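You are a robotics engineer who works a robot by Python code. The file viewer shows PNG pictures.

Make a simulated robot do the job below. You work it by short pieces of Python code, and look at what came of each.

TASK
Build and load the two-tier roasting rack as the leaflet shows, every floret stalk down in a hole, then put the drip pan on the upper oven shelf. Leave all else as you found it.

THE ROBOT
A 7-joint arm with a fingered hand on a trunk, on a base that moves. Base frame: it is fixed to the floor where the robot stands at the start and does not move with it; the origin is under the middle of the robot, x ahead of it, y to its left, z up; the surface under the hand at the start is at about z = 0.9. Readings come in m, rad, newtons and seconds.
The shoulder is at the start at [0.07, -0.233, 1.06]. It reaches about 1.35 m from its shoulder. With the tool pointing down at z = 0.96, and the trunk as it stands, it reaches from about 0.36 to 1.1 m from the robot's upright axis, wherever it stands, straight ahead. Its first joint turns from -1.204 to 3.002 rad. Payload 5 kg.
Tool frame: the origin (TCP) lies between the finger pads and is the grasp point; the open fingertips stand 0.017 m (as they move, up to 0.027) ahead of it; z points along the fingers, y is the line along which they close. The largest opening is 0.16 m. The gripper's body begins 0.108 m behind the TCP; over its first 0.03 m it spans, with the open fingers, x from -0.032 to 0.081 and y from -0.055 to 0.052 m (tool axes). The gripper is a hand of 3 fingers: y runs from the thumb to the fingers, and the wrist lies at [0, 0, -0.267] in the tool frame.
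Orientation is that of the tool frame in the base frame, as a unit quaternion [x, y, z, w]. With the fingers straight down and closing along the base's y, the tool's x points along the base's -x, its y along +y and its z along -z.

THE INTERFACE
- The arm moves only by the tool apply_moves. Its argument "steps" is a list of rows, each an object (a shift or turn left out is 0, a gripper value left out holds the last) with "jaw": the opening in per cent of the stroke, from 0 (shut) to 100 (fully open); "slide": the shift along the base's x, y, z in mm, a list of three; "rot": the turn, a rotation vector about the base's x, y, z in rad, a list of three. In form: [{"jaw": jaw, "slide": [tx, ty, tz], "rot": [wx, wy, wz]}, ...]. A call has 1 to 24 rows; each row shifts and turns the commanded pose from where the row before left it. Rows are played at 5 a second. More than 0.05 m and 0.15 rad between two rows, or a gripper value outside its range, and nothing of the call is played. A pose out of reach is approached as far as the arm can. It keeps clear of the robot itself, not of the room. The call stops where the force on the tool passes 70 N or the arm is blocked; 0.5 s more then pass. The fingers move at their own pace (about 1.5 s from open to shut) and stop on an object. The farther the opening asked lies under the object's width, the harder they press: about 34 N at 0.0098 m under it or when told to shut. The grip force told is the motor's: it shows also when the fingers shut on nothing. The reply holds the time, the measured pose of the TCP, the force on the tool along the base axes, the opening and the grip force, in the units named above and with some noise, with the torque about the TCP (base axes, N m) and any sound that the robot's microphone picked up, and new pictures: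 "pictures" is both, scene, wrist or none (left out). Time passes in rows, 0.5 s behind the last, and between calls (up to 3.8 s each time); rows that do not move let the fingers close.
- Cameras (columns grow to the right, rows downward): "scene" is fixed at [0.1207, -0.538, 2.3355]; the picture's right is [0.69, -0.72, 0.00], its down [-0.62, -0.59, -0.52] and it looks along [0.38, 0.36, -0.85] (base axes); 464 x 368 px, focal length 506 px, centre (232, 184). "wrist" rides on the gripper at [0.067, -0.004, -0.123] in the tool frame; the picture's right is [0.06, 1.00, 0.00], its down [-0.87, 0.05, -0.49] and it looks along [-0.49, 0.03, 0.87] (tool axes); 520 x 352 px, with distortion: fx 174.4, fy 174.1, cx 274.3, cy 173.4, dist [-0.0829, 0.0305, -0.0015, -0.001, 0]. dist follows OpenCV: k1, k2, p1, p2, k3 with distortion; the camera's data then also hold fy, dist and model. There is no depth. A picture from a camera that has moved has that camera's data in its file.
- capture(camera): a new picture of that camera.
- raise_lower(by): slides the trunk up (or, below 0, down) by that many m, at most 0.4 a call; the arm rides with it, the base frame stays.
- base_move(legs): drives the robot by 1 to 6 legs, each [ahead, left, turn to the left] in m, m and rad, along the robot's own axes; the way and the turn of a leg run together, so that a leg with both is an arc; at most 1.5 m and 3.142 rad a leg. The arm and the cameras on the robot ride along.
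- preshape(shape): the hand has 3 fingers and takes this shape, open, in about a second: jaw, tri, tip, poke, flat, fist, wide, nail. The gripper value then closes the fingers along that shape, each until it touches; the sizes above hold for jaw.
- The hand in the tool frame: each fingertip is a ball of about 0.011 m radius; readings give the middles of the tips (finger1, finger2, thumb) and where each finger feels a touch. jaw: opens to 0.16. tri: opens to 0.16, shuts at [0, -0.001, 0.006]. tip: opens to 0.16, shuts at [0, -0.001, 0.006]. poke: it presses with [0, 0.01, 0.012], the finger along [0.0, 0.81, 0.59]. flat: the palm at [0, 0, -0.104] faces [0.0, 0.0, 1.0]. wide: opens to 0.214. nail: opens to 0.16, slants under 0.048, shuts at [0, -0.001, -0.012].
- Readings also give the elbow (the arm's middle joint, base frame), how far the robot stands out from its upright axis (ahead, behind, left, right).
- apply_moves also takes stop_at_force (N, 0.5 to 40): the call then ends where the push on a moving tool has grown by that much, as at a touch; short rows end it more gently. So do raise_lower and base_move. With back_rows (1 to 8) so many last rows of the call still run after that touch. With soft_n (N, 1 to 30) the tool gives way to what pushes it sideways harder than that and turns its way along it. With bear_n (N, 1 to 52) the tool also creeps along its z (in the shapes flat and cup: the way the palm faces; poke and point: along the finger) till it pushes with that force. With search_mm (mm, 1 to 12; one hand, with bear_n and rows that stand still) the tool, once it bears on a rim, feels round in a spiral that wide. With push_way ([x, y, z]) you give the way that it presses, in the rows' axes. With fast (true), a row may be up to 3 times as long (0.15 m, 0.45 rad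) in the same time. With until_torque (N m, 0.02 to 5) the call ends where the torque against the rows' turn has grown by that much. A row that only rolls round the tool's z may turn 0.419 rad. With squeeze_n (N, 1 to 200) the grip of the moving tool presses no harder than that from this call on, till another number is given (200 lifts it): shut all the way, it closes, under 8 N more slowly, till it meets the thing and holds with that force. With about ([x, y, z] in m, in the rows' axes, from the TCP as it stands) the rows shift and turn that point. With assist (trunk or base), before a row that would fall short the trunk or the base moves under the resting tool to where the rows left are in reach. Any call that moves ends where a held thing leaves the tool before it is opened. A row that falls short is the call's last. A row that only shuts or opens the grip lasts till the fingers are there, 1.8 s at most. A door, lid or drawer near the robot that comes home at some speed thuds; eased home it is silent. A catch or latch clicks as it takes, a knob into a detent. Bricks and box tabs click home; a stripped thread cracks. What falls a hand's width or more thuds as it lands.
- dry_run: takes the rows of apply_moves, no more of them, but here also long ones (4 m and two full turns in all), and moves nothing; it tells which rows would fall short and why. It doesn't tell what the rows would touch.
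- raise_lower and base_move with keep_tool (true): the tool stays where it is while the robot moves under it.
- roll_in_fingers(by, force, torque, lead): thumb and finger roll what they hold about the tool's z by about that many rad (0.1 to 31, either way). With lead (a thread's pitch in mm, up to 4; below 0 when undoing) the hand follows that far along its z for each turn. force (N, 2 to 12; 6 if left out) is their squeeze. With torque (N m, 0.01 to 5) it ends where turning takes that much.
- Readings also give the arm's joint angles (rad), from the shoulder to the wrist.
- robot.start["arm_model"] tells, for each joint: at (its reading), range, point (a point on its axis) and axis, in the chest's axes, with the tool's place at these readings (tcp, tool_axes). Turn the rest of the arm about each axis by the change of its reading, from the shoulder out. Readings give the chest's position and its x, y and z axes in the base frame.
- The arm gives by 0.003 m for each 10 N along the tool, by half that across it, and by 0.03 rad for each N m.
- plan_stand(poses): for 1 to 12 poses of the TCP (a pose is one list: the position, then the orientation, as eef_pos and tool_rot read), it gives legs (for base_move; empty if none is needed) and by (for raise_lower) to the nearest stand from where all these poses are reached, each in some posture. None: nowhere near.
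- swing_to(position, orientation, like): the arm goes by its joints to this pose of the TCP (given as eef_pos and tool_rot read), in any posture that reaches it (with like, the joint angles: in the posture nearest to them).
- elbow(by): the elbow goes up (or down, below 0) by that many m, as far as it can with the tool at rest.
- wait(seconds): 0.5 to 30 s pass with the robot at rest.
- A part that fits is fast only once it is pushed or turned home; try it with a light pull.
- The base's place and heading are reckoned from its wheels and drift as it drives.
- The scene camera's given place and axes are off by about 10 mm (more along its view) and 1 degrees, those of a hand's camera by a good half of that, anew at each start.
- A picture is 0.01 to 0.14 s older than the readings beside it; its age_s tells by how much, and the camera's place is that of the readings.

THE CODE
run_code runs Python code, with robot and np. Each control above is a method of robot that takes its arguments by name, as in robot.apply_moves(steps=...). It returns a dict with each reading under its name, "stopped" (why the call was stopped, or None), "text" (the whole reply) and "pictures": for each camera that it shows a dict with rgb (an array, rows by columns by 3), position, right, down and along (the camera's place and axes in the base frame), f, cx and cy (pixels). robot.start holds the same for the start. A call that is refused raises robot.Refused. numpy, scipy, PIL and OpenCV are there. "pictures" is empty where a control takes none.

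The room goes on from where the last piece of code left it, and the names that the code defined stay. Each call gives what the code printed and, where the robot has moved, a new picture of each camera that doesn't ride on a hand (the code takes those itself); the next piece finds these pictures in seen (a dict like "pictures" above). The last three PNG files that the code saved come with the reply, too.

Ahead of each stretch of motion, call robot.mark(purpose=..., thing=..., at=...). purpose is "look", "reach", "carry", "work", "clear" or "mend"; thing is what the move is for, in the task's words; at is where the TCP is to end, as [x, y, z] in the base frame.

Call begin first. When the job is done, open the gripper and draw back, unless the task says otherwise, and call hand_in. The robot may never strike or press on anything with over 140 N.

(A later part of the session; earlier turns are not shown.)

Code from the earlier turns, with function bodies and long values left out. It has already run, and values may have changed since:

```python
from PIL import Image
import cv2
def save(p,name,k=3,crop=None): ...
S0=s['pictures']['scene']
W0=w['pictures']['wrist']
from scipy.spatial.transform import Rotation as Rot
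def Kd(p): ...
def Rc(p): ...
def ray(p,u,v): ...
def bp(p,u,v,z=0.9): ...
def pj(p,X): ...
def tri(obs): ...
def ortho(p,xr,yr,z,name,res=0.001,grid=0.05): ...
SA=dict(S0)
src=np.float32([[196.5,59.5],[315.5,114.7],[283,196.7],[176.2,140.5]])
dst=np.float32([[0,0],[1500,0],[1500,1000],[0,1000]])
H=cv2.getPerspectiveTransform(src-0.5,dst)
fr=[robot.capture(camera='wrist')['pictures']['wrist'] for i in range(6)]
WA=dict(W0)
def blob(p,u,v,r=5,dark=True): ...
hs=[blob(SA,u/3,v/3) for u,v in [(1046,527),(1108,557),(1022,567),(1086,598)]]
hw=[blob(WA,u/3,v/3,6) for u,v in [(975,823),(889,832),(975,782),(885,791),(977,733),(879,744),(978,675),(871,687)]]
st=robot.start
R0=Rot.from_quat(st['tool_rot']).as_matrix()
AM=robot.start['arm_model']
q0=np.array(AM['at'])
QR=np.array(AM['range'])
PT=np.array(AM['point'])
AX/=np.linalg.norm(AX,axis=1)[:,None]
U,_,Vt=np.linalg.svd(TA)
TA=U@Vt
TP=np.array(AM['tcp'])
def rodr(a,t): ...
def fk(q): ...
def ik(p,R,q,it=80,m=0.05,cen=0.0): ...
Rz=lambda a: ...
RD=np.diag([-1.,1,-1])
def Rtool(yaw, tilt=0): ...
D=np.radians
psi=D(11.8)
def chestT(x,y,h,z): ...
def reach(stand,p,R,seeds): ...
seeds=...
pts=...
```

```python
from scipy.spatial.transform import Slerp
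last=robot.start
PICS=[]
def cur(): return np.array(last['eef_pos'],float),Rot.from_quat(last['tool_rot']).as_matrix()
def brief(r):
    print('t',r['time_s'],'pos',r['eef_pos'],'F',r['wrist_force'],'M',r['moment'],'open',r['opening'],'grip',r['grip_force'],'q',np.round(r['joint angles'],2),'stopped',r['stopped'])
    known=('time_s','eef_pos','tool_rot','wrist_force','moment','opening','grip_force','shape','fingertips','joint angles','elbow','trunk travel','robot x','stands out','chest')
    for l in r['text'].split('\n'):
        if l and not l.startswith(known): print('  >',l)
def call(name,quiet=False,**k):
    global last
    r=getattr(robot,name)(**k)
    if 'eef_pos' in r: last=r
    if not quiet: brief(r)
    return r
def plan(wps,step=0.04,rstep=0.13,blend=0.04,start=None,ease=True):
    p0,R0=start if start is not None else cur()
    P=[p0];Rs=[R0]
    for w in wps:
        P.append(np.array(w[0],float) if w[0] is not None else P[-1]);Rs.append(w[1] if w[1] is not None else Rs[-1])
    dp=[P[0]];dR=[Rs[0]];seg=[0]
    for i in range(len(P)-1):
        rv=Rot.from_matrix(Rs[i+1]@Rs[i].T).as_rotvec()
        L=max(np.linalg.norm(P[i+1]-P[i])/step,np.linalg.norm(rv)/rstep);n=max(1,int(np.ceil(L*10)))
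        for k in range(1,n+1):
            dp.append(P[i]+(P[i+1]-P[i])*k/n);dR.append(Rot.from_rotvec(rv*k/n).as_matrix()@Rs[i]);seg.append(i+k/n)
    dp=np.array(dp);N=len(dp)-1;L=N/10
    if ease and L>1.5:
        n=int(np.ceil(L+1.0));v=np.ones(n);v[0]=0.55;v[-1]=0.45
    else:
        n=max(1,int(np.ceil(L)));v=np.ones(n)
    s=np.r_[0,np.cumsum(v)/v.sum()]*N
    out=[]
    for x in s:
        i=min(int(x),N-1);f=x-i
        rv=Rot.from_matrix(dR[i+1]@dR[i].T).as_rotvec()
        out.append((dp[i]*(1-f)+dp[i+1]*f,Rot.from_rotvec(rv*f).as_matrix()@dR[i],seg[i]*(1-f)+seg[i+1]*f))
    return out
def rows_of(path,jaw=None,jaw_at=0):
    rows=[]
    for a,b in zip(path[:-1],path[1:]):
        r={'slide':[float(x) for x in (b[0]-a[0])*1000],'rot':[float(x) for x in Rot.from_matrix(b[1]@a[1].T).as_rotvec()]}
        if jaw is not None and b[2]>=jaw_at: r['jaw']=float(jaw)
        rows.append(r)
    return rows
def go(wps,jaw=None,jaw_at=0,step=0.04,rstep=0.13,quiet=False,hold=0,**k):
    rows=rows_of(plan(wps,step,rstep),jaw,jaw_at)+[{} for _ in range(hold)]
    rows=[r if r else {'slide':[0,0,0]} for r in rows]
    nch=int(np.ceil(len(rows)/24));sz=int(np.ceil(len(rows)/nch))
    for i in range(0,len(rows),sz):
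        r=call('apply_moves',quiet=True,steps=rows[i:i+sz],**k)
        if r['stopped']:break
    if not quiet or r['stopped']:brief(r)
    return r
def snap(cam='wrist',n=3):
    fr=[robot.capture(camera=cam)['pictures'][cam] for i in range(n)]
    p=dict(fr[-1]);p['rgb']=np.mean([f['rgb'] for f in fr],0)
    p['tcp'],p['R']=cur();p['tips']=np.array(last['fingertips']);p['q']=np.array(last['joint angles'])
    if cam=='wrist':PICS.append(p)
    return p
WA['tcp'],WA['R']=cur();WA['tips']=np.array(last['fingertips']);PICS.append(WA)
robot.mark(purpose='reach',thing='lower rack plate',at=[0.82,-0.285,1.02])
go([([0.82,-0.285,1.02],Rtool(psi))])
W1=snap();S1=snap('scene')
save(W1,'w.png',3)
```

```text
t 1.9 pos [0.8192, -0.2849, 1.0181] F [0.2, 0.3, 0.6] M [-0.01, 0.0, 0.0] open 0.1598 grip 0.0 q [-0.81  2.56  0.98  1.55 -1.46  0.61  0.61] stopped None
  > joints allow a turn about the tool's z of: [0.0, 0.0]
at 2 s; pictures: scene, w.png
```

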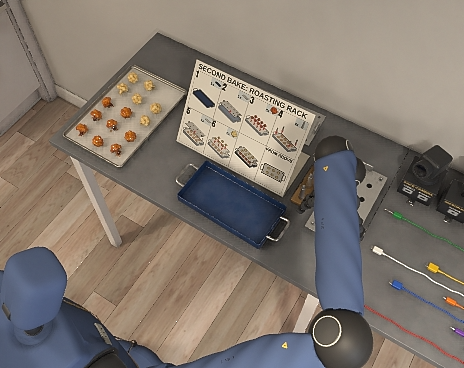

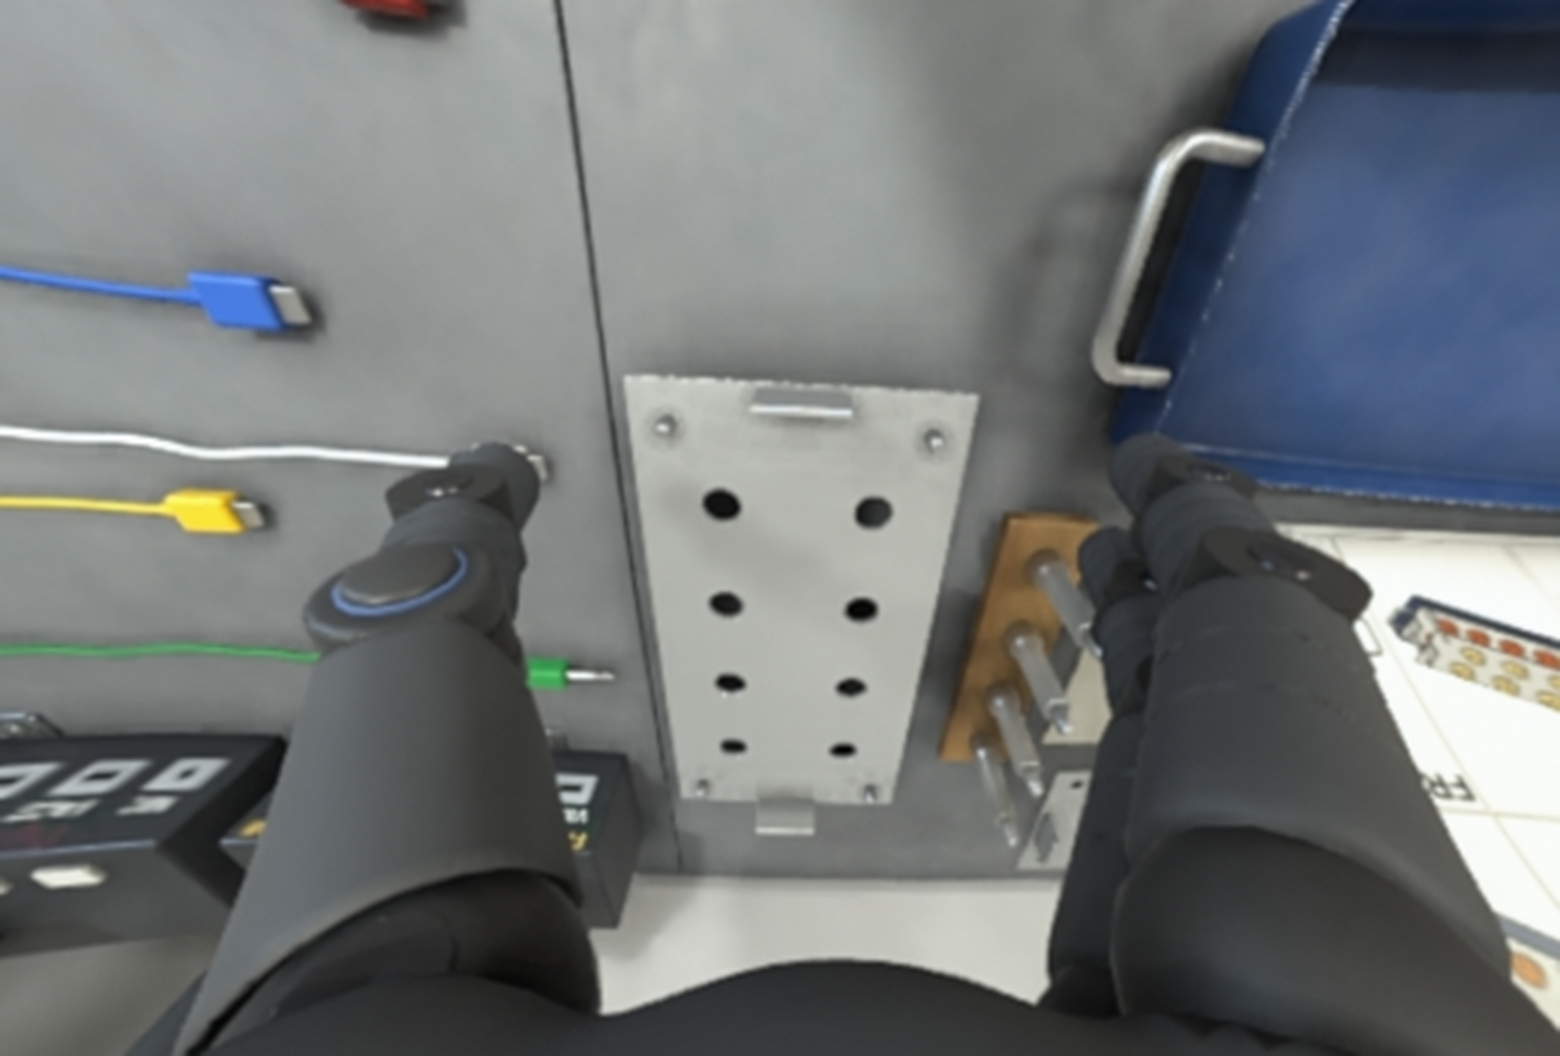

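```python
hw1=[blob(W1,u/3-0.33,v/3-0.33,r) for u,v,r in [(843,749,6),(733,746,6),(850,687,7),(730,682,7),(861,608,8),(725,603,8),(873,512,9),(721,504,9)]]
Hs=[]
for a,b in zip(hw,hw1):
    X,e=tri([(WA,*a),(W1,*b)]);Hs.append(X);print(X,e)
Hs=np.array(Hs)
def T2(a,b,k=3): return tri([(WA,a[0]/k-0.33,a[1]/k-0.33),(W1,b[0]/k-0.33,b[1]/k-0.33)])
for n,a,b in [('cNR',(800,628),(624,375)),('cNL',(1043,598),(979,395)),('cFR',(855,873),(681,799)),('cFL',(1018,857),(892,802)),('tabR',(894,652),(752,412)),('tabL',(960,642),(853,415)),('ftabR',(917,893),(756,833)),('ftabL',(963,889),(813,833)),('pin',(829,659),(663,426)),('pin',(1018,636),(937,441)),('blue',(518,600),(190,272)),('hand',(1214,437),(1263,150))]:
    print(n,T2(a,b))
print(last['tool_rot'],last['chest position'])
save(W1,'w.png',8,(195,110,375,295))
save(W1,'w2.png',7,(350,0,520,190))
save(SA,'s.png',10,(168,150,298,255))
```

```text
[ 1.0429 -0.2101  0.9204] [array([ 0.1, -0.1]), array([-0.2,  0.1])]
[ 1.0589 -0.2813  0.92  ] [array([ 0.1, -0.1]), array([-0.1,  0.1])]
[ 0.9826 -0.2229  0.9212] [array([ 0.1, -0.1]), array([-0.2,  0. ])]
[ 0.9983 -0.2935  0.9207] [array([ 0. , -0.1]), array([-0.1,  0.1])]
[ 0.9237 -0.2349  0.9206] [array([ 0.1, -0. ]), array([-0.2,  0. ])]
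[ 0.9388 -0.3061  0.9208] [array([ 0.1, -0.1]), array([-0.1,  0.1])]
[ 0.8647 -0.2476  0.9205] [array([ 0., -0.]), array([-0.1,  0. ])]
[ 0.8795 -0.3184  0.9206] [array([ 0.1, -0.1]), array([-0.2,  0.1])]
cNR (array([ 0.828 , -0.3687,  0.9221]), [array([ 0.1, -0.1]), array([-0.2,  0. ])])
cNL (array([ 0.7974, -0.221 ,  0.921 ]), [array([ 0.3, -0. ]), array([-0.5, -0. ])])
cFR (array([ 1.1198, -0.307 ,  0.9262]), [array([-0.1,  0. ]), array([ 0.1, -0. ])])
cFL (array([ 1.0778, -0.1647,  0.9308]), [array([ 0.3, -0.1]), array([-0.4,  0.1])])
tabR (array([ 0.8221, -0.3127,  0.9458]), [array([ 0.4, -0.2]), array([-0.7,  0.2])])
tabL (array([ 0.8134, -0.2749,  0.9449]), [array([ 0.6, -0.2]), array([-0.9,  0.1])])
ftabR (array([ 1.1228, -0.2508,  0.941 ]), [array([ 0., -0.]), array([-0. ,  0.1])])
ftabL (array([ 1.0985, -0.2152,  0.9485]), [array([-0.1,  0. ]), array([ 0.1, -0. ])])
pin (array([ 0.8429, -0.3488,  0.9318]), [array([ 0.6, -0.4]), array([-1. ,  0.3])])
pin (array([ 0.8186, -0.2348,  0.9321]), [array([ 0.4, -0.1]), array([-0.6,  0. ])])
blue (array([ 0.8386, -0.5604,  0.8988]), [array([-0.3,  0.3]), array([ 0.8, -0.2])])
hand (array([ 0.6872, -0.1604,  0.9259]), [array([0.6, 0. ]), array([-1. ,  0.1])])
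[-0.102, 0.995, 0.004, 0.005] [0.0045, -0.0038, 1.0585]
at 2 s; pictures: w.png, w2.png, s.png
```

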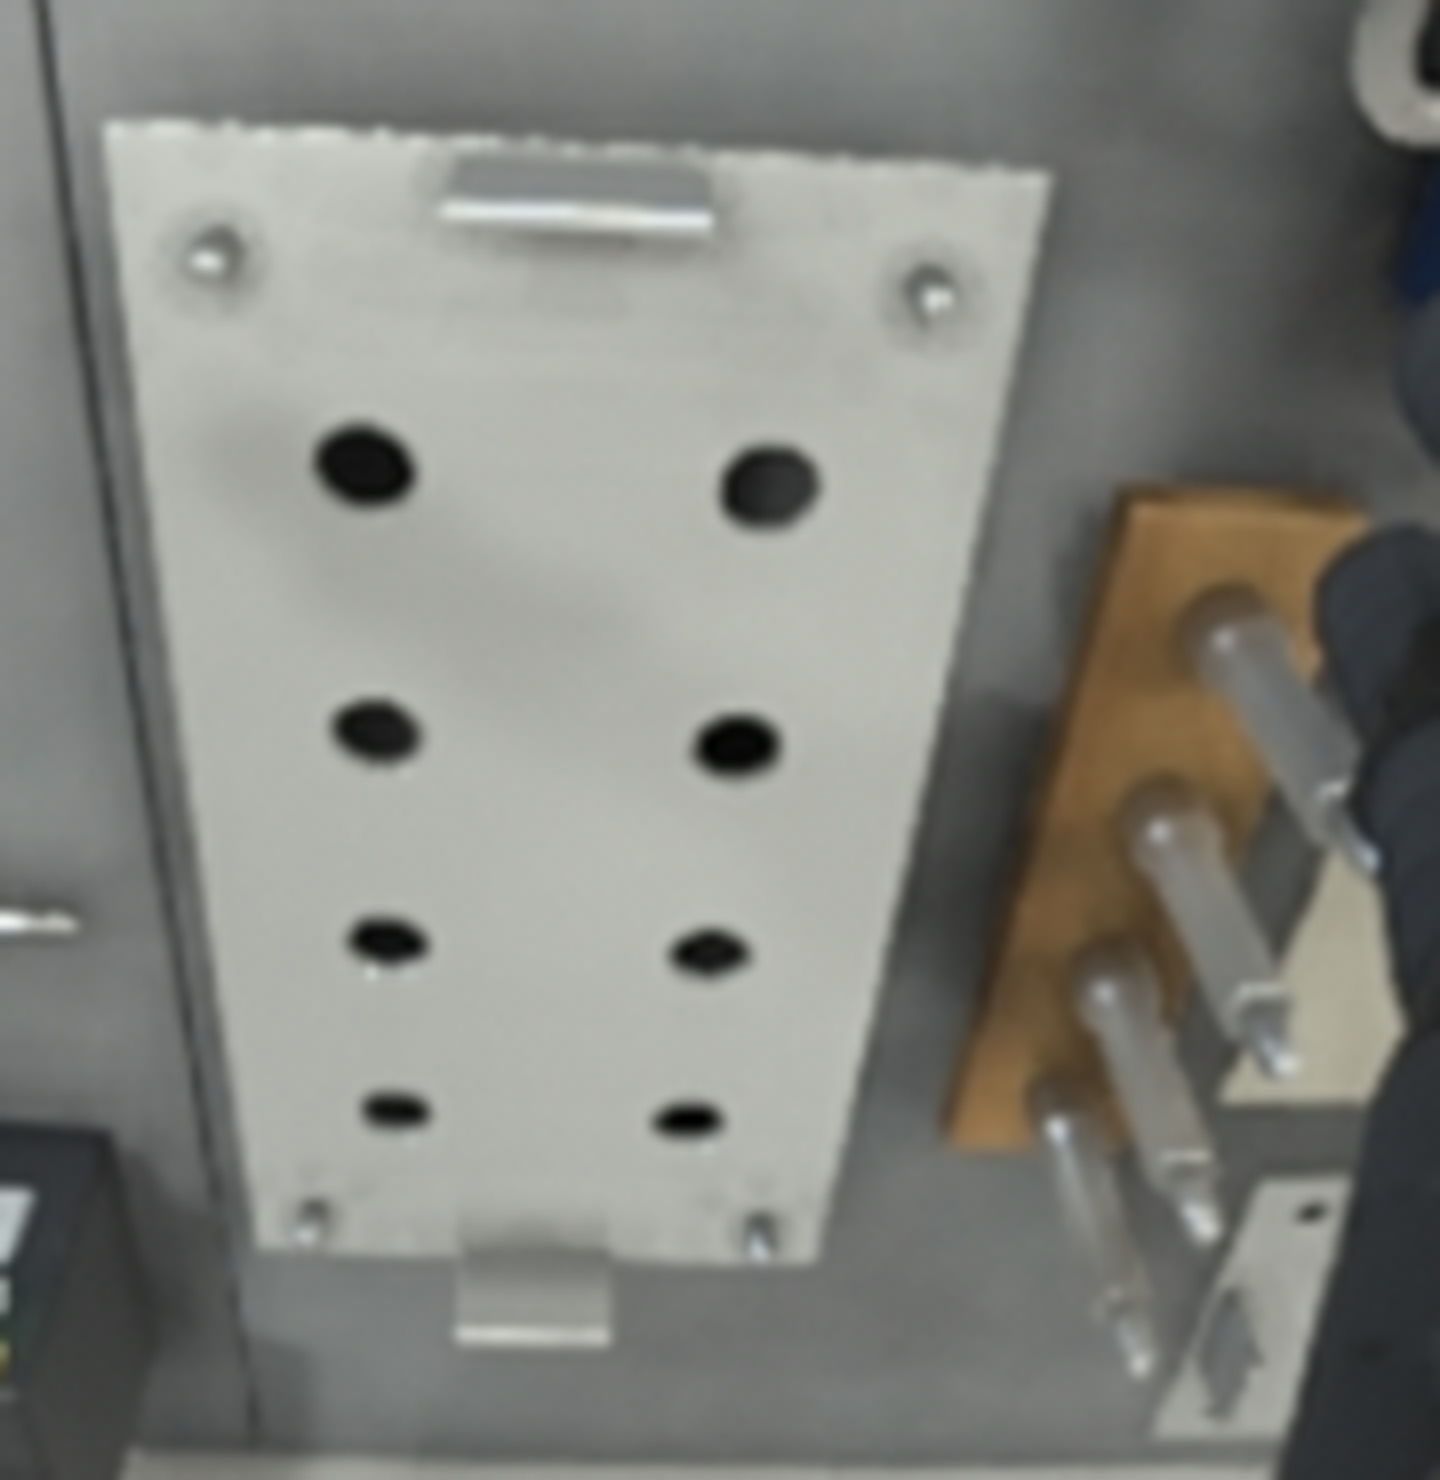

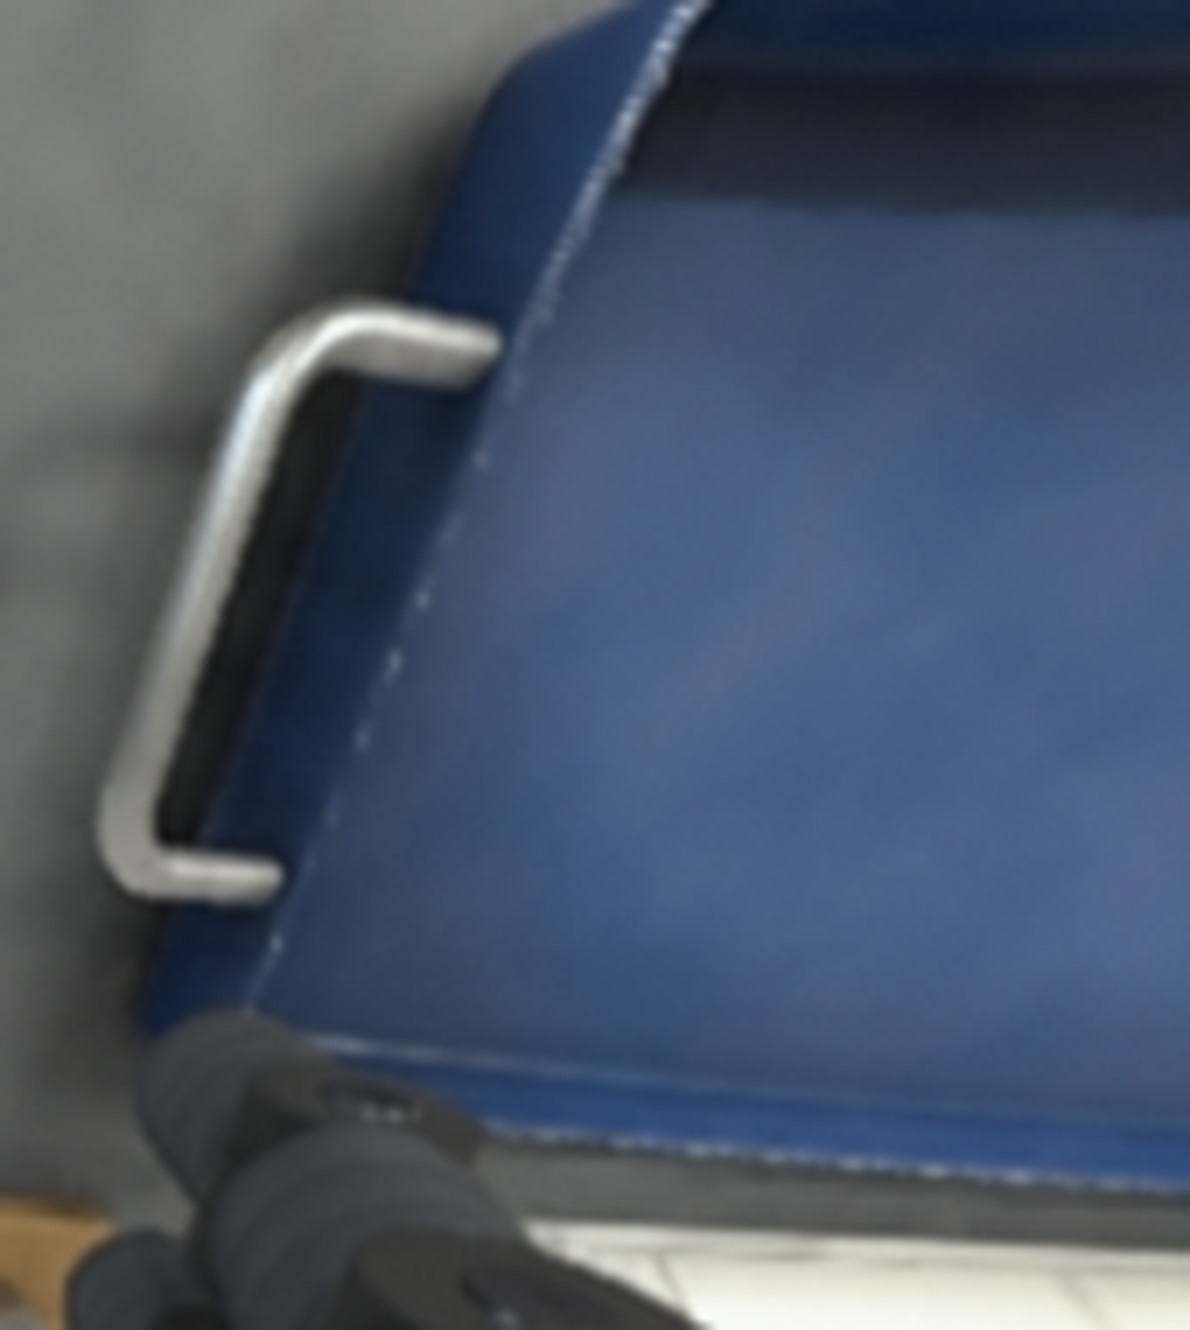

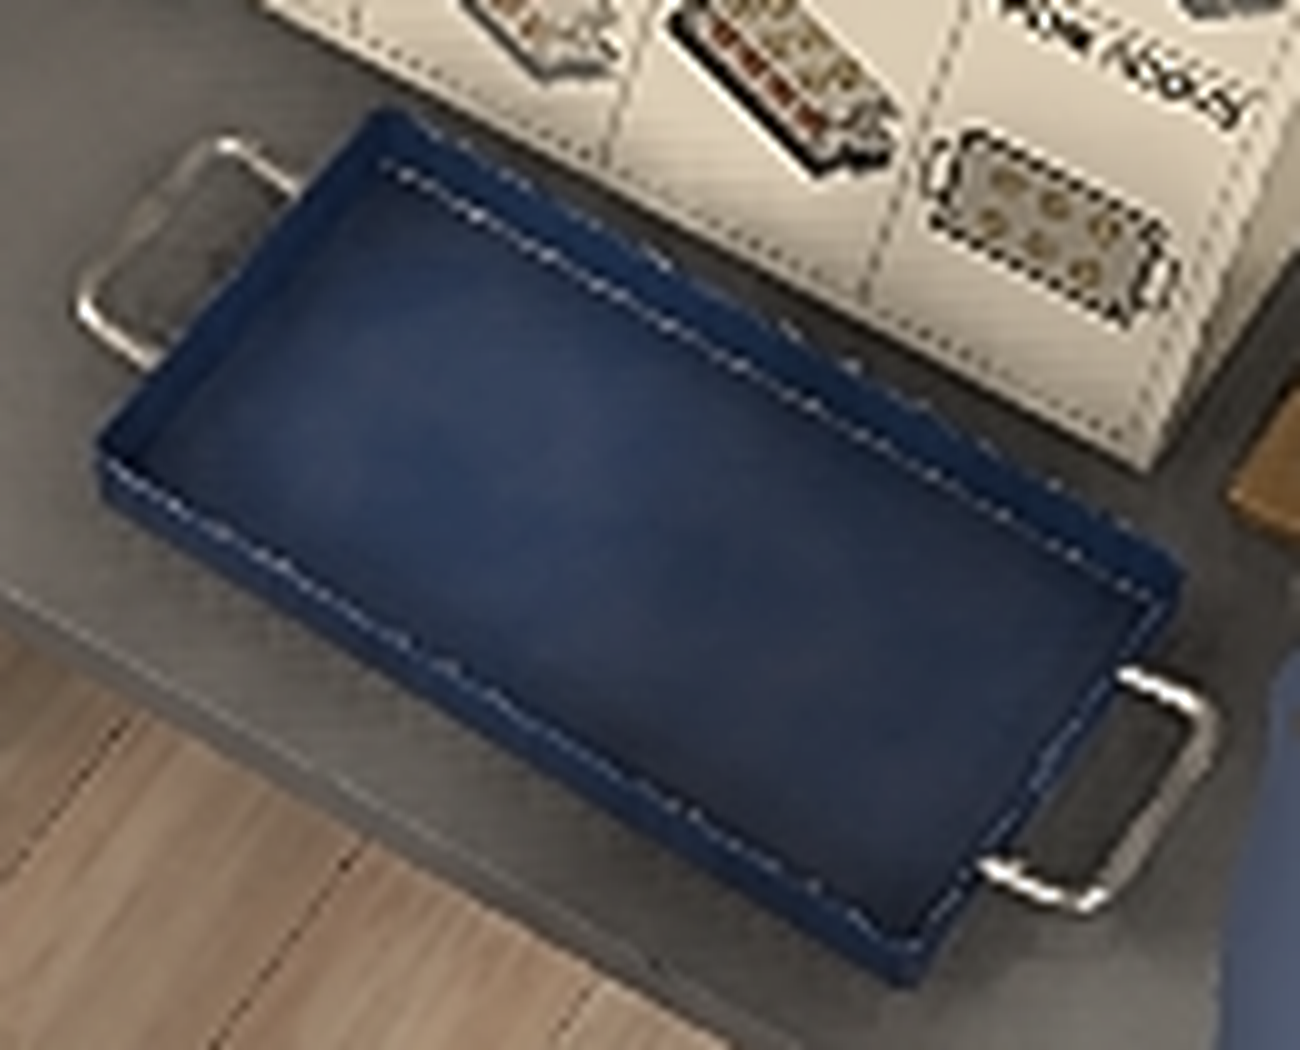

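```python
def sp(p,u,v,k,c=(0,0)): return (c[0]+(u+0.5)/k-0.5,c[1]+(v+0.5)/k-0.5)
# scene offset from holes
off=np.mean([Hs[i]-bp(SA,*hs[i],0.9205) for i in range(4)],0);print('off',off)
rim=[bp(SA,*sp(SA,u,v,10,(168,150)),0.931)+off for u,v in [(95,445),(385,100),(1190,562),(912,958)]]
print(np.array(rim),np.mean(rim,0),[np.linalg.norm(rim[i]-rim[(i+1)%4]) for i in range(4)],np.degrees(np.arctan2(*(rim[1]-rim[2]+rim[0]-rim[3])[[1,0]])))
for u,v in [(700,0),(520,350),(245,1010),(1190,1188),(480,1128)]: print(bp(W1,*sp(W1,u,v,7,(350,0)),0.931))
for u,v in [(1250,360),(1560,333),(1222,430)]: print(bp(WA,*sp(WA,u,v,3),0.931))
for a,b in [((794,796),(613,676)),((146,797),None),((1076,648),(1005,517))]:
    if b:print(T2(a,b))
def marg(q): return np.min(np.minimum(q-QR[:,0],QR[:,1]-q))
qn=np.array(last['joint angles'])
for z in (1.06,1.2,1.35,1.5):
    print(z)
    for n,p,R in [('now',(0.82,-0.285,1.02),Rtool(psi)),('A',(0.818,-0.294,0.94),Rtool(psi+D(90))),('B',(0.818,-0.294,0.94),Rtool(psi-D(90))),('Aend',(0.65,0.15,0.94),Rtool(psi)),('Bend',(0.72,-0.14,0.94),Rtool(psi))]:
        q,e=ik(np.array(p)-[0.004,-0.004,z],R,qn,it=200,cen=0.3)
        print('  ',n,np.round(q,2),round(e,4),round(marg(q),2),'elbow',np.round(fk(q)[2][3]+[0,0,z],2))
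```

```text
off [-0.0002 -0.0178  0.0001]
[[ 0.5965  0.1445  0.9311]
 [ 0.756   0.1726  0.9311]
 [ 0.8076 -0.1388  0.9311]
 [ 0.6444 -0.1673  0.9311]] [0.7011 0.0028 0.9311] [np.float64(0.16195124570898356), np.float64(0.31567030673417407), np.float64(0.165674432968572), np.float64(0.31540500317250036)] 99.06813965649032
[ 0.6529 -0.1641  0.931 ]
[ 0.6875 -0.1597  0.931 ]
[ 0.7891 -0.1422  0.931 ]
[0.7718 0.0712 0.931 ]
[ 0.7975 -0.08    0.931 ]
[ 0.6472 -0.1644  0.931 ]
[ 0.6287 -0.032   0.931 ]
[ 0.6817 -0.1632  0.931 ]
(array([ 1.0286, -0.3663,  0.9074]), [array([ 0.2, -0.3]), array([-0.4,  0.3])])
(array([ 0.8622, -0.1681,  0.8933]), [array([-0.2, -0. ]), array([0.2, 0. ])])
1.06
   now [-0.82  2.52  0.99  1.58 -1.42  0.58  0.64] 0.0183 0.05 elbow [ 0.43 -0.53  1.37]
   A [-0.92  2.52  0.98  1.6  -1.39  0.52 -0.91] 0.0 0.05 elbow [ 0.45 -0.53  1.34]
   B [-0.92  2.52  0.98  1.6  -1.39  0.52  2.23] 0.0 0.05 elbow [ 0.45 -0.53  1.34]
   Aend [-1.1   2.52  1.64  2.13 -1.42  0.42  1.4 ] 0.2078 0.05 elbow [ 0.49 -0.53  1.28]
   Bend [-1.01  2.52  1.28  1.9  -1.42  0.44  1.05] 0.0182 0.05 elbow [ 0.47 -0.53  1.31]
1.2
   now [-0.97  2.52  0.96  1.64 -1.3   0.46  0.72] 0.0003 0.05 elbow [ 0.47 -0.53  1.45]
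   A [-1.02  2.52  0.86  1.67 -1.16  0.41 -0.8 ] 0.0002 0.05 elbow [ 0.48 -0.53  1.43]
   B [-1.02  2.52  0.86  1.67 -1.16  0.41  2.34] 0.0002 0.05 elbow [ 0.48 -0.53  1.43]
   Aend [-1.1   2.52  1.21  2.19 -0.86  0.19  1.43] 0.1882 0.05 elbow [ 0.5  -0.53  1.41]
   Bend [-1.1   2.52  1.13  1.96 -1.23  0.28  1.1 ] 0.0207 0.05 elbow [ 0.5  -0.53  1.4 ]
1.35
   now [-1.1   2.52  0.85  1.68 -1.09  0.33  0.8 ] 0.0043 0.05 elbow [ 0.5  -0.53  1.55]
   A [-1.1   2.52  0.69  1.73 -0.87  0.27 -0.73] 0.026 0.05 elbow [ 0.5  -0.54  1.54]
   B [-1.1   2.52  0.69  1.73 -0.87  0.27  2.41] 0.026 0.05 elbow [ 0.5  -0.54  1.54]
   Aend [-1.1   2.52  1.    2.31 -0.71 -0.11  1.41] 0.2382 0.05 elbow [ 0.5  -0.53  1.55]
   Bend [-1.1   2.52  0.81  2.02 -0.85  0.13  1.11] 0.0623 0.05 elbow [ 0.5  -0.53  1.54]
1.5
   now [-1.1   2.52  0.56  1.78 -0.67  0.2   0.87] 0.0626 0.05 elbow [ 0.5  -0.54  1.69]
   A [-1.1   2.52  0.42  1.82 -0.49  0.14 -0.7 ] 0.1054 0.05 elbow [ 0.5  -0.54  1.68]
   B [-1.1   2.52  0.42  1.82 -0.49  0.14  2.45] 0.1054 0.05 elbow [ 0.5  -0.54  1.68]
   Aend [-1.1   2.52  0.64  2.18 -0.31  0.02  1.1 ] 0.307 0.05 elbow [ 0.5  -0.54  1.69]
   Bend [-1.1   2.52  0.54  2.05 -0.52  0.01  1.04] 0.1394 0.05 elbow [ 0.5  -0.54  1.69]
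at 2 s; pictures: none, as the robot has not moved
```

```python
KX=[np.array([[0,-a[2],a[1]],[a[2],0,-a[0]],[-a[1],a[0],0]]) for a in AX]
def fkb(Q):
    N=len(Q);R=np.tile(np.eye(3),(N,1,1));t=np.zeros((N,3));pts=[];axs=[]
    for i in range(7):
        pts.append(R@PT[i]+t);axs.append(R@AX[i])
        d=(Q[:,i]-q0[i])[:,None,None];Ri=np.eye(3)+np.sin(d)*KX[i]+(1-np.cos(d))*(KX[i]@KX[i])
        t=np.einsum('nij,nj->ni',R,PT[i]-Ri@PT[i])+t;R=R@Ri
    return R@TP+t,R@TA,np.stack(pts,1),np.stack(axs,1)
def ikb(p,R,Q,it=40,m=0.0):
    Q=Q.copy();lo=QR[:,0]+m;hi=QR[:,1]-m
    for k in range(it):
        P,Rr,pts,axs=fkb(Q)
        e=np.c_[p-P,0.3*Rot.from_matrix(R@Rr.transpose(0,2,1)).as_rotvec()]
        J=np.concatenate([np.cross(axs,P[:,None]-pts),0.3*axs],2).transpose(0,2,1)
        free=np.ones_like(Q)
        for _ in range(2):
            Jf=J*free[:,None,:]
            dq=np.einsum('nji,nj->ni',Jf,np.linalg.solve(Jf@Jf.transpose(0,2,1)+1e-4*np.eye(6),e[...,None])[...,0])
            free=free*~(((Q<=lo+1e-6)&(dq<0))|((Q>=hi-1e-6)&(dq>0)))
        dq*=np.minimum(1,0.5/(np.abs(dq).max(1)+1e-9))[:,None]
        Q=np.clip(Q+dq,lo,hi)
    P,Rr,pts,axs=fkb(Q)
    e=np.c_[p-P,0.3*Rot.from_matrix(R@Rr.transpose(0,2,1)).as_rotvec()]
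    return Q,np.linalg.norm(e,axis=1),pts
rng=np.random.default_rng(0)
def sols(p,R,N=300):
    Q,e,pts=ikb(np.array(p),R,rng.uniform(QR[:,0],QR[:,1],(N,7)))
    ok=e<1e-3;Q=Q[ok];pts=pts[ok]
    s=pts[:,1];w=pts[:,5];el=pts[:,3];a=w-s;a/=np.linalg.norm(a,axis=1)[:,None]
    dn=np.array([0,0,-1.])+a*a[:,2:3];dn/=np.linalg.norm(dn,axis=1)[:,None];rt=np.cross(dn,a)
    sw=np.degrees(np.arctan2(((el-s)*rt).sum(1),((el-s)*dn).sum(1)))
    return Q,sw,el
def show(p,R,N=300):
    Q,sw,el=sols(p,R,N);out=[]
    mg=np.minimum(Q-QR[:,0],QR[:,1]-Q).min(1) if len(Q) else None
    for nm,sel in [('hi',Q[:,1]>1.57),('lo-down',(Q[:,1]<=1.57)&(np.abs(sw)<90)),('lo-up',(Q[:,1]<=1.57)&(np.abs(sw)>=90))]:
        if sel.any():
            i=np.where(sel)[0][np.argmax(mg[sel])];s2=np.where(sw[sel]<-90,sw[sel]+360,sw[sel])
            out.append('%s[%d..%d] m%.2f %s'%(nm,s2.min(),s2.max(),mg[i],np.round(Q[i],1)))
    return ' | '.join(out)
for z in (1.06,1.3,1.54):
    print(z)
    for n,p,R in [('now',(0.82,-0.285,1.02),Rtool(psi)),('A',(0.818,-0.294,0.94),Rtool(psi+D(90))),('Aend',(0.68,0.15,0.94),Rtool(psi)),('Bend',(0.72,-0.14,0.94),Rtool(psi)),('far',(0.95,0.1,0.94),Rtool(psi)),('left',(0.6,0.35,0.94),Rtool(psi))]:
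        print('  ',n,show(np.array(p)-[0.004,-0.004,z],R))
```

```text
1.06
   now lo-up[127..222] m0.17 [ 2.4  0.5 -2.4  1.6 -1.3  0.7  0.6]
   A hi[121..132] m0.05 [-0.9  2.5  1.   1.6 -1.4  0.5 -0.9] | lo-up[120..220] m0.23 [ 2.3  0.6 -2.3  1.6 -1.2  0.6 -0.9]
   Aend lo-up[119..174] m0.45 [ 2.3  0.1 -2.1  1.7 -1.   0.7  1.5]
   Bend hi[116..116] m0.00 [-1.   2.6  1.3  1.9 -1.5  0.5  1. ] | lo-up[116..152] m0.33 [ 2.4  0.5 -2.2  1.9 -1.1  0.6  1.1]
   far lo-up[148..167] m0.23 [ 2.1 -0.1 -2.3  0.9 -1.2  0.9  0.8]
   left lo-up[123..175] m0.19 [ 2.2 -0.2 -1.8  1.5 -1.3  0.6  1.6]
1.3
   now hi[121..135] m0.06 [-1.1  2.5  0.9  1.7 -1.2  0.4  0.8] | lo-up[111..218] m0.30 [ 2.1  0.6 -2.3  1.7 -1.2  0.4  0.8]
   A hi[130..136] m0.03 [-1.1  2.5  0.8  1.7 -1.   0.3 -0.8] | lo-up[107..220] m0.25 [ 2.   0.6 -2.3  1.7 -1.1  0.3 -0.8]
   Aend lo-up[106..165] m0.44 [ 2.   0.  -2.1  1.8 -1.   0.3  1.5]
   Bend lo-up[105..148] m0.38 [ 2.   0.5 -2.2  1.9 -1.1  0.2  1.1]
   far lo-up[120..161] m0.32 [ 1.8 -0.1 -2.2  1.  -1.1  0.6  0.9]
   left lo-up[108..155] m0.17 [ 1.8 -0.2 -1.8  1.5 -1.3  0.2  1.6]
1.54
   now lo-up[97..221] m0.39 [ 1.7  0.6 -2.2  1.6 -1.   0.1  0.7]
   A lo-down[-4..12] m0.04 [ 0.4  0.   0.1  1.6 -0.  -2.   2.9] | lo-up[91..224] m0.39 [ 1.5  0.6 -2.   1.5 -1.1  0.  -0.9]
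   Aend lo-down[-7..7] m0.01 [ 0.3 -0.2 -0.5  1.6 -0.  -2.  -1.2] | lo-up[91..154] m0.43 [ 1.6  0.  -2.1  1.6 -1.  -0.   1.3]
   Bend lo-up[92..146] m0.42 [ 1.6  0.5 -2.1  1.7 -1.  -0.1  1. ]
   far lo-down[-29..24] m0.19 [ 0.9 -0.2 -0.2  0.6 -1.2 -1.5 -0.3] | lo-up[99..157] m0.27 [ 1.4 -0.1 -2.   0.6 -1.2  0.2  0.6]
   left lo-down[-5..15] m0.07 [ 0.4 -0.3 -0.8  1.5  0.2 -1.9 -1. ] | lo-up[90..137] m0.15 [ 1.4 -0.3 -1.9  1.3 -1.3 -0.1  1.4]
at 2 s; pictures: none, as the robot has not moved
```

```python
def quat(R): return [float(x) for x in Rot.from_matrix(R).as_quat()]
pS=np.array([0.72,-0.38,1.14]);RS=Rtool(psi+D(45))
Q,sw,el=sols(pS-[0.004,-0.004,1.39],RS,600)
sel=Q[:,1]<1.57;Q=Q[sel];mg=np.minimum(Q-QR[:,0],QR[:,1]-Q).min(1);ql=Q[np.argmax(mg)];print(ql,mg.max())
robot.mark(purpose='reach',thing='lower rack plate',at=[0.818,-0.294,0.94])
call('raise_lower',by=0.33)
try:
    call('swing_to',position=[float(x) for x in pS],orientation=quat(RS),like=[float(x) for x in ql])
except robot.Refused as e: print('refused',e)
W2=snap();save(W2,'w.png',2)
```

```text
[ 2.2444  0.8484 -2.3284  1.8968 -1.225   0.339  -0.0503] 0.2371843135815639
t 6.2 pos [0.8185, -0.2857, 1.3474] F [-0.3, -0.3, 0.9] M [-0.02, 0.01, -0.01] open 0.1598 grip 0.0 q [-0.82  2.56  0.99  1.55 -1.46  0.6   0.62] stopped None
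t 21.1 pos [0.7195, -0.3813, 1.1401] F [0.8, -1.4, 0.3] M [-0.02, 0.03, 0.04] open 0.1598 grip 0.0 q [ 2.22  0.87 -2.26  1.91 -1.28  0.32 -0.05] stopped None
at 21 s; pictures: scene, w.png
```

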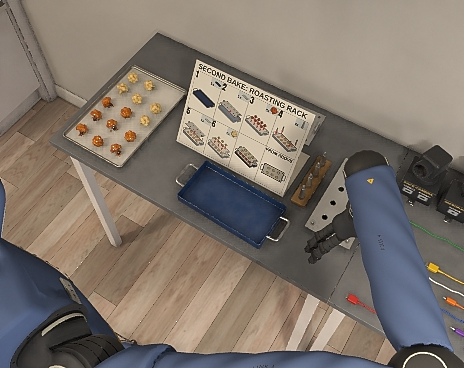

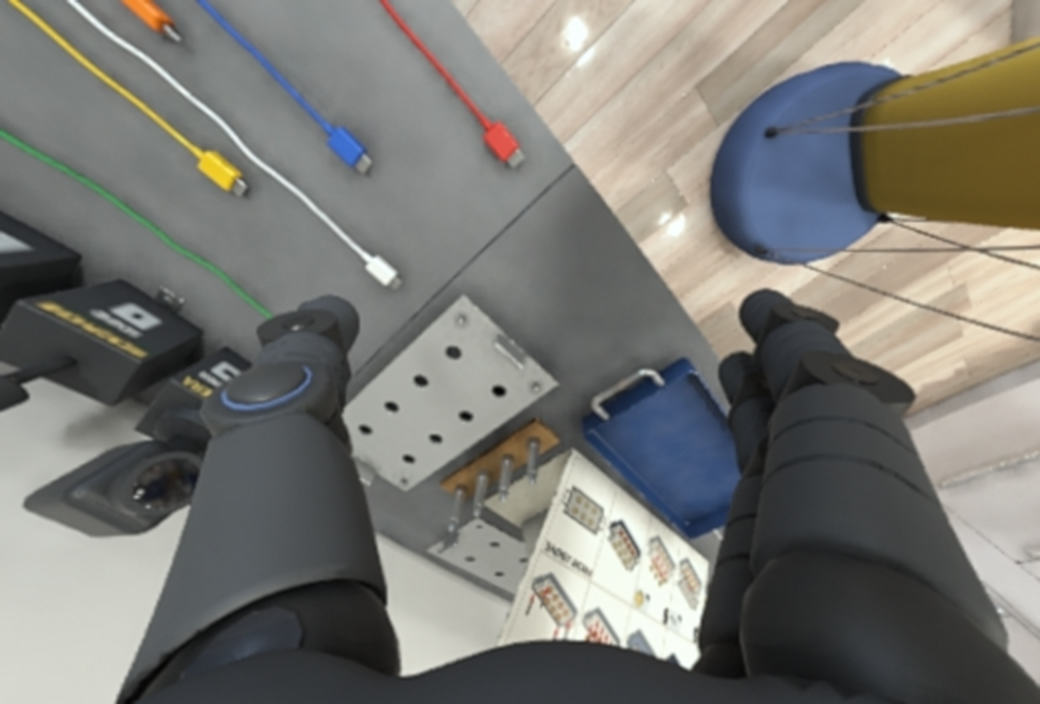

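```python
uP=np.array([np.cos(D(11.7)),np.sin(D(11.7)),0]);cP=Hs.mean(0);tab=cP-0.1465*uP
go([([tab[0],tab[1],0.99],Rtool(D(11.7+90)))],jaw=30)
W3=snap();save(W3,'w.png',3)
print(last['fingertips'])
print(pj(W3,Hs)*3)
```

```text
t 23.3 pos [0.817, -0.2934, 0.9915] F [-0.1, 0.6, 0.0] M [-0.02, 0.0, 0.02] open 0.0497 grip 0.1 q [ 1.91  0.65 -2.2   1.66 -1.14  0.22 -0.79] stopped None
  > joints allow a turn about the tool's z of: [3.84, -2.269]
[[0.0149, 0.0326, 0.0059], [-0.0156, 0.0334, 0.0061], [-0.0004, -0.0379, 0.0051]]
[[253.5906 474.4564]
 [133.0808 278.9881]
 [397.21   481.6799]
 [326.3283 295.8806]
 [537.9725 488.5715]
 [496.2796 302.7031]
 [681.8258 494.2622]
 [667.4254 309.4619]]
at 23 s; pictures: scene, w.png
```

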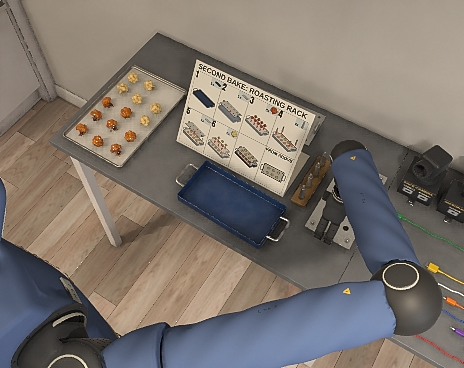

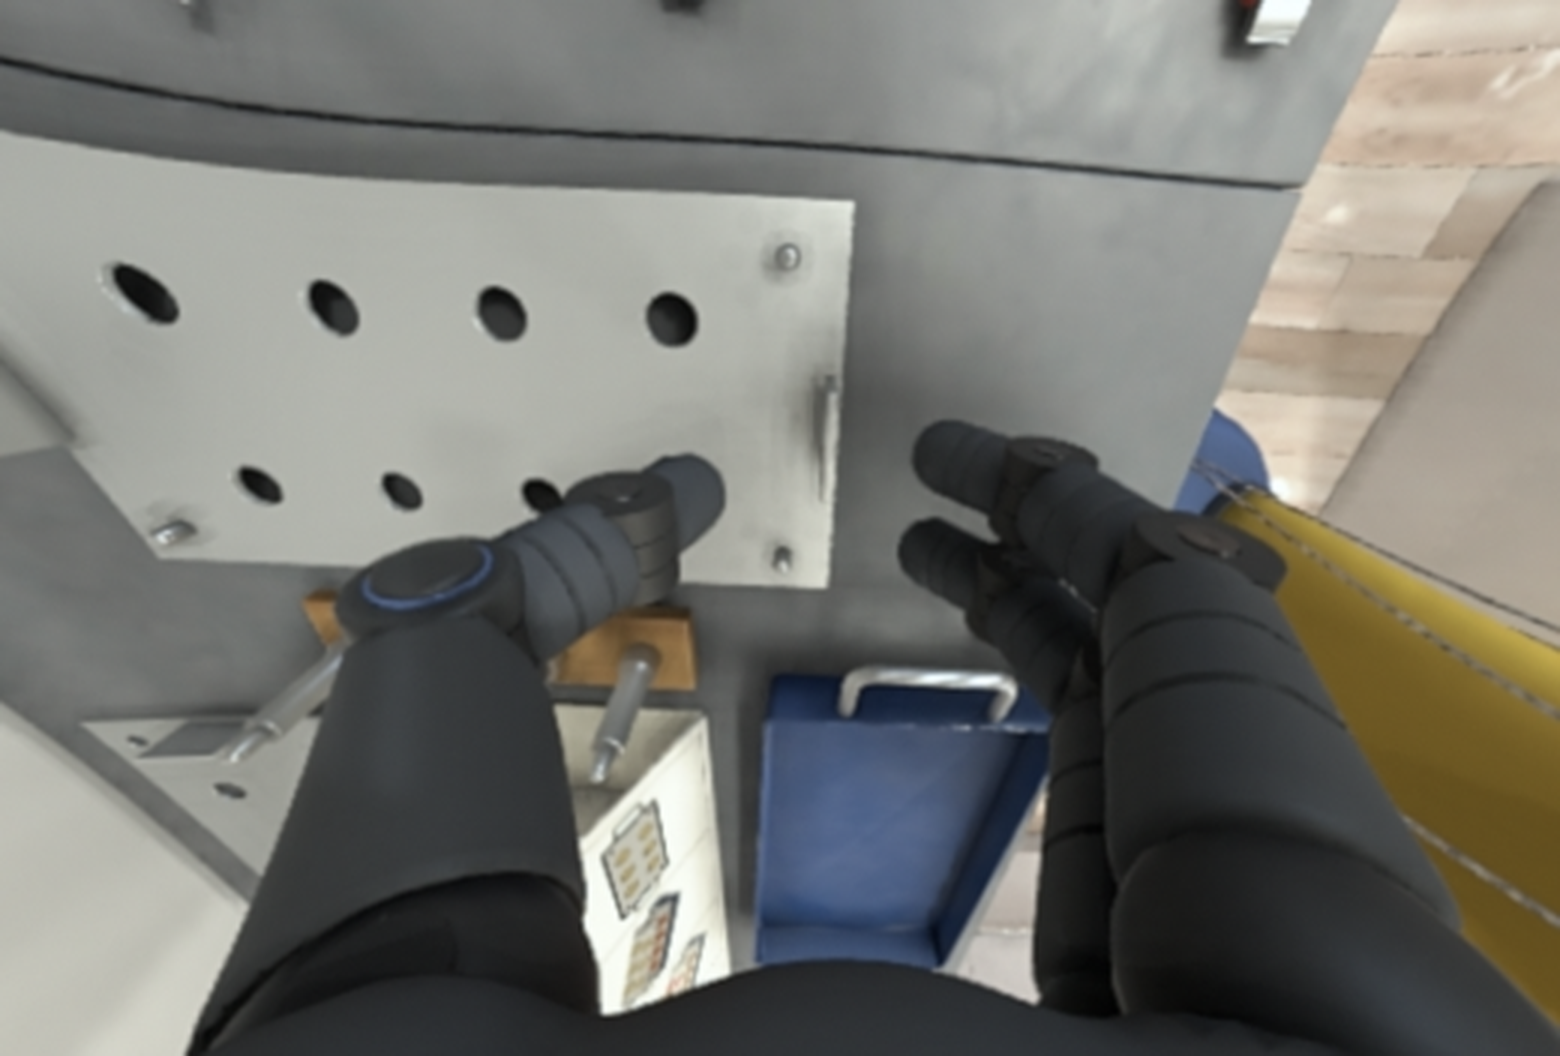

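```python
from scipy.optimize import least_squares
from scipy.ndimage import map_coordinates,gaussian_filter
CAL=np.zeros(6)
def cor(p,c=None):
    c=CAL if c is None else c
    o=dict(p);R=Rc(p);R2=Rot.from_rotvec(c[3:]).as_matrix()@R
    o['position']=np.array(p['position'])+R.T@c[:3];o['right'],o['down'],o['along']=R2
    return o
def sil(p,i,a0,a1):
    C=p['tcp']+p['R']@p['tips'][i];uv=pj(p,C)[0];d=np.linalg.norm(C-p['position']);r=174*0.011/d
    g=np.asarray(p['rgb'],float).mean(2);out=[]
    for a in np.radians(np.linspace(a0,a1,7)):
        t=np.arange(r-5,r+7,0.1);v=map_coordinates(g,[uv[1]+t*np.sin(a),uv[0]+t*np.cos(a)],order=3)
        k=np.argmax(np.gradient(v));out.append((uv[0]+t[k]*np.cos(a),uv[1]+t[k]*np.sin(a)))
    return C,out
OBS=[]
for i in range(8): OBS+= [(WA,i,hw[i]),(W1,i,hw1[i])]
for i in range(8):
    uv=pj(W2,Hs[i])[0]
    if i!=1: OBS.append((W2,i,blob(W2,*uv,5)))
    uv=pj(W3,Hs[i])[0]
    if i in(0,2,3,5,7): OBS.append((W3,i,blob(W3,uv[0]+1.5,uv[1]+2.5,13 if i%2 else 10)))
print([(o[1],np.round(np.array(o[2])-pj(o[0],Hs[o[1]])[0],1)) for o in OBS[16:]])
SIL=[(W3,)+sil(W3,2,-100,30),(W3,)+sil(W3,0,150,280),(W3,)+sil(W3,1,150,270),(WA,)+sil(WA,2,-30,40),(WA,)+sil(WA,0,170,260),(W2,)+sil(W2,0,170,290),(W2,)+sil(W2,2,-100,30)]
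def res(x,pr=False):
    c=x[:6];H=x[6:30].reshape(8,3);r=[]
    for p,i,uv in OBS: r+=list((pj(cor(p,c),H[i])[0]-uv)/0.4)
    n=len(r)
    for p,C,pts in SIL:
        pc=cor(p,c);v=C-pc['position'];d=np.linalg.norm(v)
        for uv in pts: r.append((np.arccos(ray(pc,*uv)@v/d)-np.arcsin(x[30]/d))*174/1.0)
    if pr: print(np.round(np.array(r[:n])*0.4,1),np.round(r[n:],1))
    return np.r_[r,c[:3]/0.006,c[3:]/0.01]
f=least_squares(res,np.r_[np.zeros(6),Hs.ravel(),0.011],loss='soft_l1',x_scale=0.001)
res(f.x,True);CAL=f.x[:6];print(CAL,f.x[30]);Hs=f.x[6:30].reshape(8,3);print(Hs)
print(np.sqrt(np.diag(np.linalg.inv(f.jac.T@f.jac)))[:6])
```

```text
[(0, array([-0.2,  0.7])), (0, array([1.6, 2.9])), (2, array([-0.1,  0.7])), (2, array([0.9, 2.8])), (3, array([-0.1,  0.7])), (3, array([1.4, 2.9])), (4, array([-0.1,  0.8])), (5, array([-0.1,  0.7])), (5, array([1.4, 2.6])), (6, array([0. , 0.8])), (7, array([-0.2,  0.7])), (7, array([1.5, 2.6]))]
[-0.1 -0.1 -0.  -0.1  0.1 -0.  -0.   0.  -0.1  0.   0.1  0.2 -0.1 -0.   0.1  0.2 -0.1  0.1  0.1  0.1 -0.1  0.   0.1  0.2 -0.2  0.2  0.3 -0.  -0.
  0.1  0.1  0.2  0.4 -0.1 -0.2  0.1  0.1  0.1  0.1 -0.1  0.1  0.   0.1 -0.1  0.  -0.1 -0.   0.   0.1 -0.1 -0.1 -0.2  0.1 -0.1  0.1 -0.1] [ 0.1  0.2 -0.3 -0.5 -0.7 -0.5  0.1  0.   0.2 -0.2 -0.6 -0.8 -1.2 -1.4  0.6  0.7  0.5  0.2 -0.2 -0.7 -0.4  2.2  1.5  0.6  0.3 -0.4 -0.4  0.2 -1.9
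 -0.9  0.2  1.   1.5  2.2  2.6 -1.3 -1.2 -1.  -0.8 -0.4  0.1 -0.1  0.8  0.7  0.7  0.4  0.4  0.4  0.9]
[-0.0018 -0.0002 -0.0018 -0.     -0.0093 -0.001 ] 0.010565829169912333
[[ 1.0357 -0.2108  0.9261]
 [ 1.0504 -0.2808  0.9261]
 [ 0.9785 -0.2228  0.9255]
 [ 0.9945 -0.2926  0.9243]
 [ 0.9203 -0.2348  0.9248]
 [ 0.9362 -0.3052  0.9238]
 [ 0.862  -0.2475  0.9245]
 [ 0.8775 -0.3176  0.9235]]
[0.0004 0.0005 0.0009 0.0017 0.0016 0.0021]
at 23 s; pictures: none, as the robot has not moved
```

```python
GI=np.array([[1.5,.5],[1.5,-.5],[.5,.5],[.5,-.5],[-.5,.5],[-.5,-.5],[-1.5,.5],[-1.5,-.5]])
PL=[WA,W1,W2,W3]
def pidx(p): return [i for i,q in enumerate(PL) if q is p][0]
def res2(x,pr=False):
    c=x[:6];cx,cy,cz,a,pa,pb,rt=x[6:13];dp=x[13:].reshape(-1,6);r=[]
    H=np.array([cx,cy,cz])+np.c_[GI*[pa,pb],np.zeros(8)]@Rz(a).T
    for p,i,uv in OBS: r+=list((pj(cor(p,c+dp[pidx(p)]),H[i])[0]-uv)/0.2)
    n=len(r)
    for p,C,pts in SIL[:3]:
        pc=cor(p,c);v=C-pc['position'];d=np.linalg.norm(v)
        for uv in pts: r.append((np.arccos(ray(pc,*uv)@v/d)-np.arcsin(rt/d))*174/1.5)
    if pr: print(np.round(np.array(r[:n])*0.2,1),np.round(r[n:],1));print(dp)
    return np.r_[r,c[:3]/0.005,c[3:]/0.01,(dp/[3e-4,3e-4,3e-4,0.002,0.002,0.002]).ravel()]
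f=least_squares(res2,np.r_[CAL,cP,D(11.7),0.06,0.072,0.011,np.zeros(24)],x_scale=0.001)
res2(f.x,True);print(f.x[:13]);print(np.sqrt(np.diag(np.linalg.inv(f.jac.T@f.jac)))[:13]);CAL=f.x[:6].copy()
cP=f.x[6:9].copy();aP=f.x[9];uP=Rz(aP)[:,0]
def TT(*o): return tri([(cor(p),(u+.5)/k-.5,(v+.5)/k-.5) for p,k,u,v in o])
def loc(X): return Rz(aP).T@(X-cP)
for n,o in [('cNR',[(W1,3,624,375),(W3,3,855,201)]),('cNL',[(W1,3,979,395),(W3,3,829,588)]),('tabR',[(W1,3,751,411),(W3,3,833,397)]),('tabL',[(W1,3,853,414),(W3,3,826,503)]),('pin',[(W1,3,663,427),(W3,3,789,259)]),('seam',[(WA,3,716,346),(W3,3,1300,187),(W2,2,573,165)]),('rimFR',[(W1,3,1155,434),(W3,3,765,723),(W2,2,587,436)]),('wood',[(W1,3,1007,518),(W3,3,691,617)])]:
    X,e=TT(*o);print(n,X,loc(X),e)
```

```text
[ 0.1 -0.1  0.  -0.   0.1 -0.1  0.  -0.   0.1 -0.1  0.1  0.  -0.1  0.  -0.1  0.  -0.1  0.1 -0.1  0.  -0.   0.   0.   0.   0.   0.1  0.3 -0.1 -0.1
  0.1 -0.2  0.   0.1  0.  -0.2 -0.   0.   0.1  0.1 -0.2 -0.1 -0.   0.1  0.  -0.1 -0.1 -0.   0.   0.   0.2 -0.  -0.1  0.1 -0.1 -0.1 -0.1] [ 0.4  0.6  0.3  0.2  0.   0.   0.2 -0.3 -0.1 -0.3 -0.3 -0.3 -0.4 -0.5  0.1  0.2  0.3  0.2  0.1 -0.2  0.2]
[[-0.      0.0001  0.      0.0001  0.0003  0.0005]
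 [ 0.0001  0.0001 -0.0001  0.0009 -0.0006  0.0005]
 [ 0.     -0.      0.     -0.0007 -0.001   0.0005]
 [-0.     -0.0001  0.0001 -0.0003  0.0007 -0.0018]]
[-0.0008 -0.0006 -0.0016 -0.0002 -0.0054  0.0003  0.9588 -0.2636  0.9227  0.2102  0.0605  0.0726  0.0105]
[0.0005 0.0008 0.0018 0.002  0.0027 0.0041 0.001  0.0009 0.0019 0.0045 0.0003 0.0004 0.0005]
cNR [ 0.8266 -0.3685  0.923 ] [-0.1512 -0.0751  0.0003] [array([-0., -0.]), array([-0.,  0.])]
cNL [ 0.7947 -0.2221  0.9262] [-0.1518  0.0748  0.0035] [array([-0., -0.]), array([-0.,  0.])]
tabR [ 0.8188 -0.3124  0.9503] [-0.1471 -0.0185  0.0276] [array([0.1, 0. ]), array([ 0.1, -0.1])]
tabL [ 0.8105 -0.2743  0.9486] [-0.1473  0.0204  0.0258] [array([0.2, 0.2]), array([ 0.2, -0.2])]
pin [ 0.8422 -0.3474  0.9314] [-0.1316 -0.0576  0.0087] [array([0.4, 0.3]), array([ 0.5, -0.5])]
seam [ 0.6672 -0.4199  0.8948] [-0.3179 -0.0921 -0.0279] [array([-0.3,  1.3]), array([-1.3,  1. ]), array([ 0.9, -0.9])]
rimFR [ 0.7985 -0.1286  0.9236] [-0.1287  0.1654  0.0009] [array([0.1, 7.1]), array([ 3.6, -1.7]), array([ 1., -1.])]
wood [ 0.8534 -0.176   0.9112] [-0.0848  0.1076 -0.0116] [array([-0. , -0.1]), array([-0.1,  0.1])]
at 23 s; pictures: none, as the robot has not moved
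```

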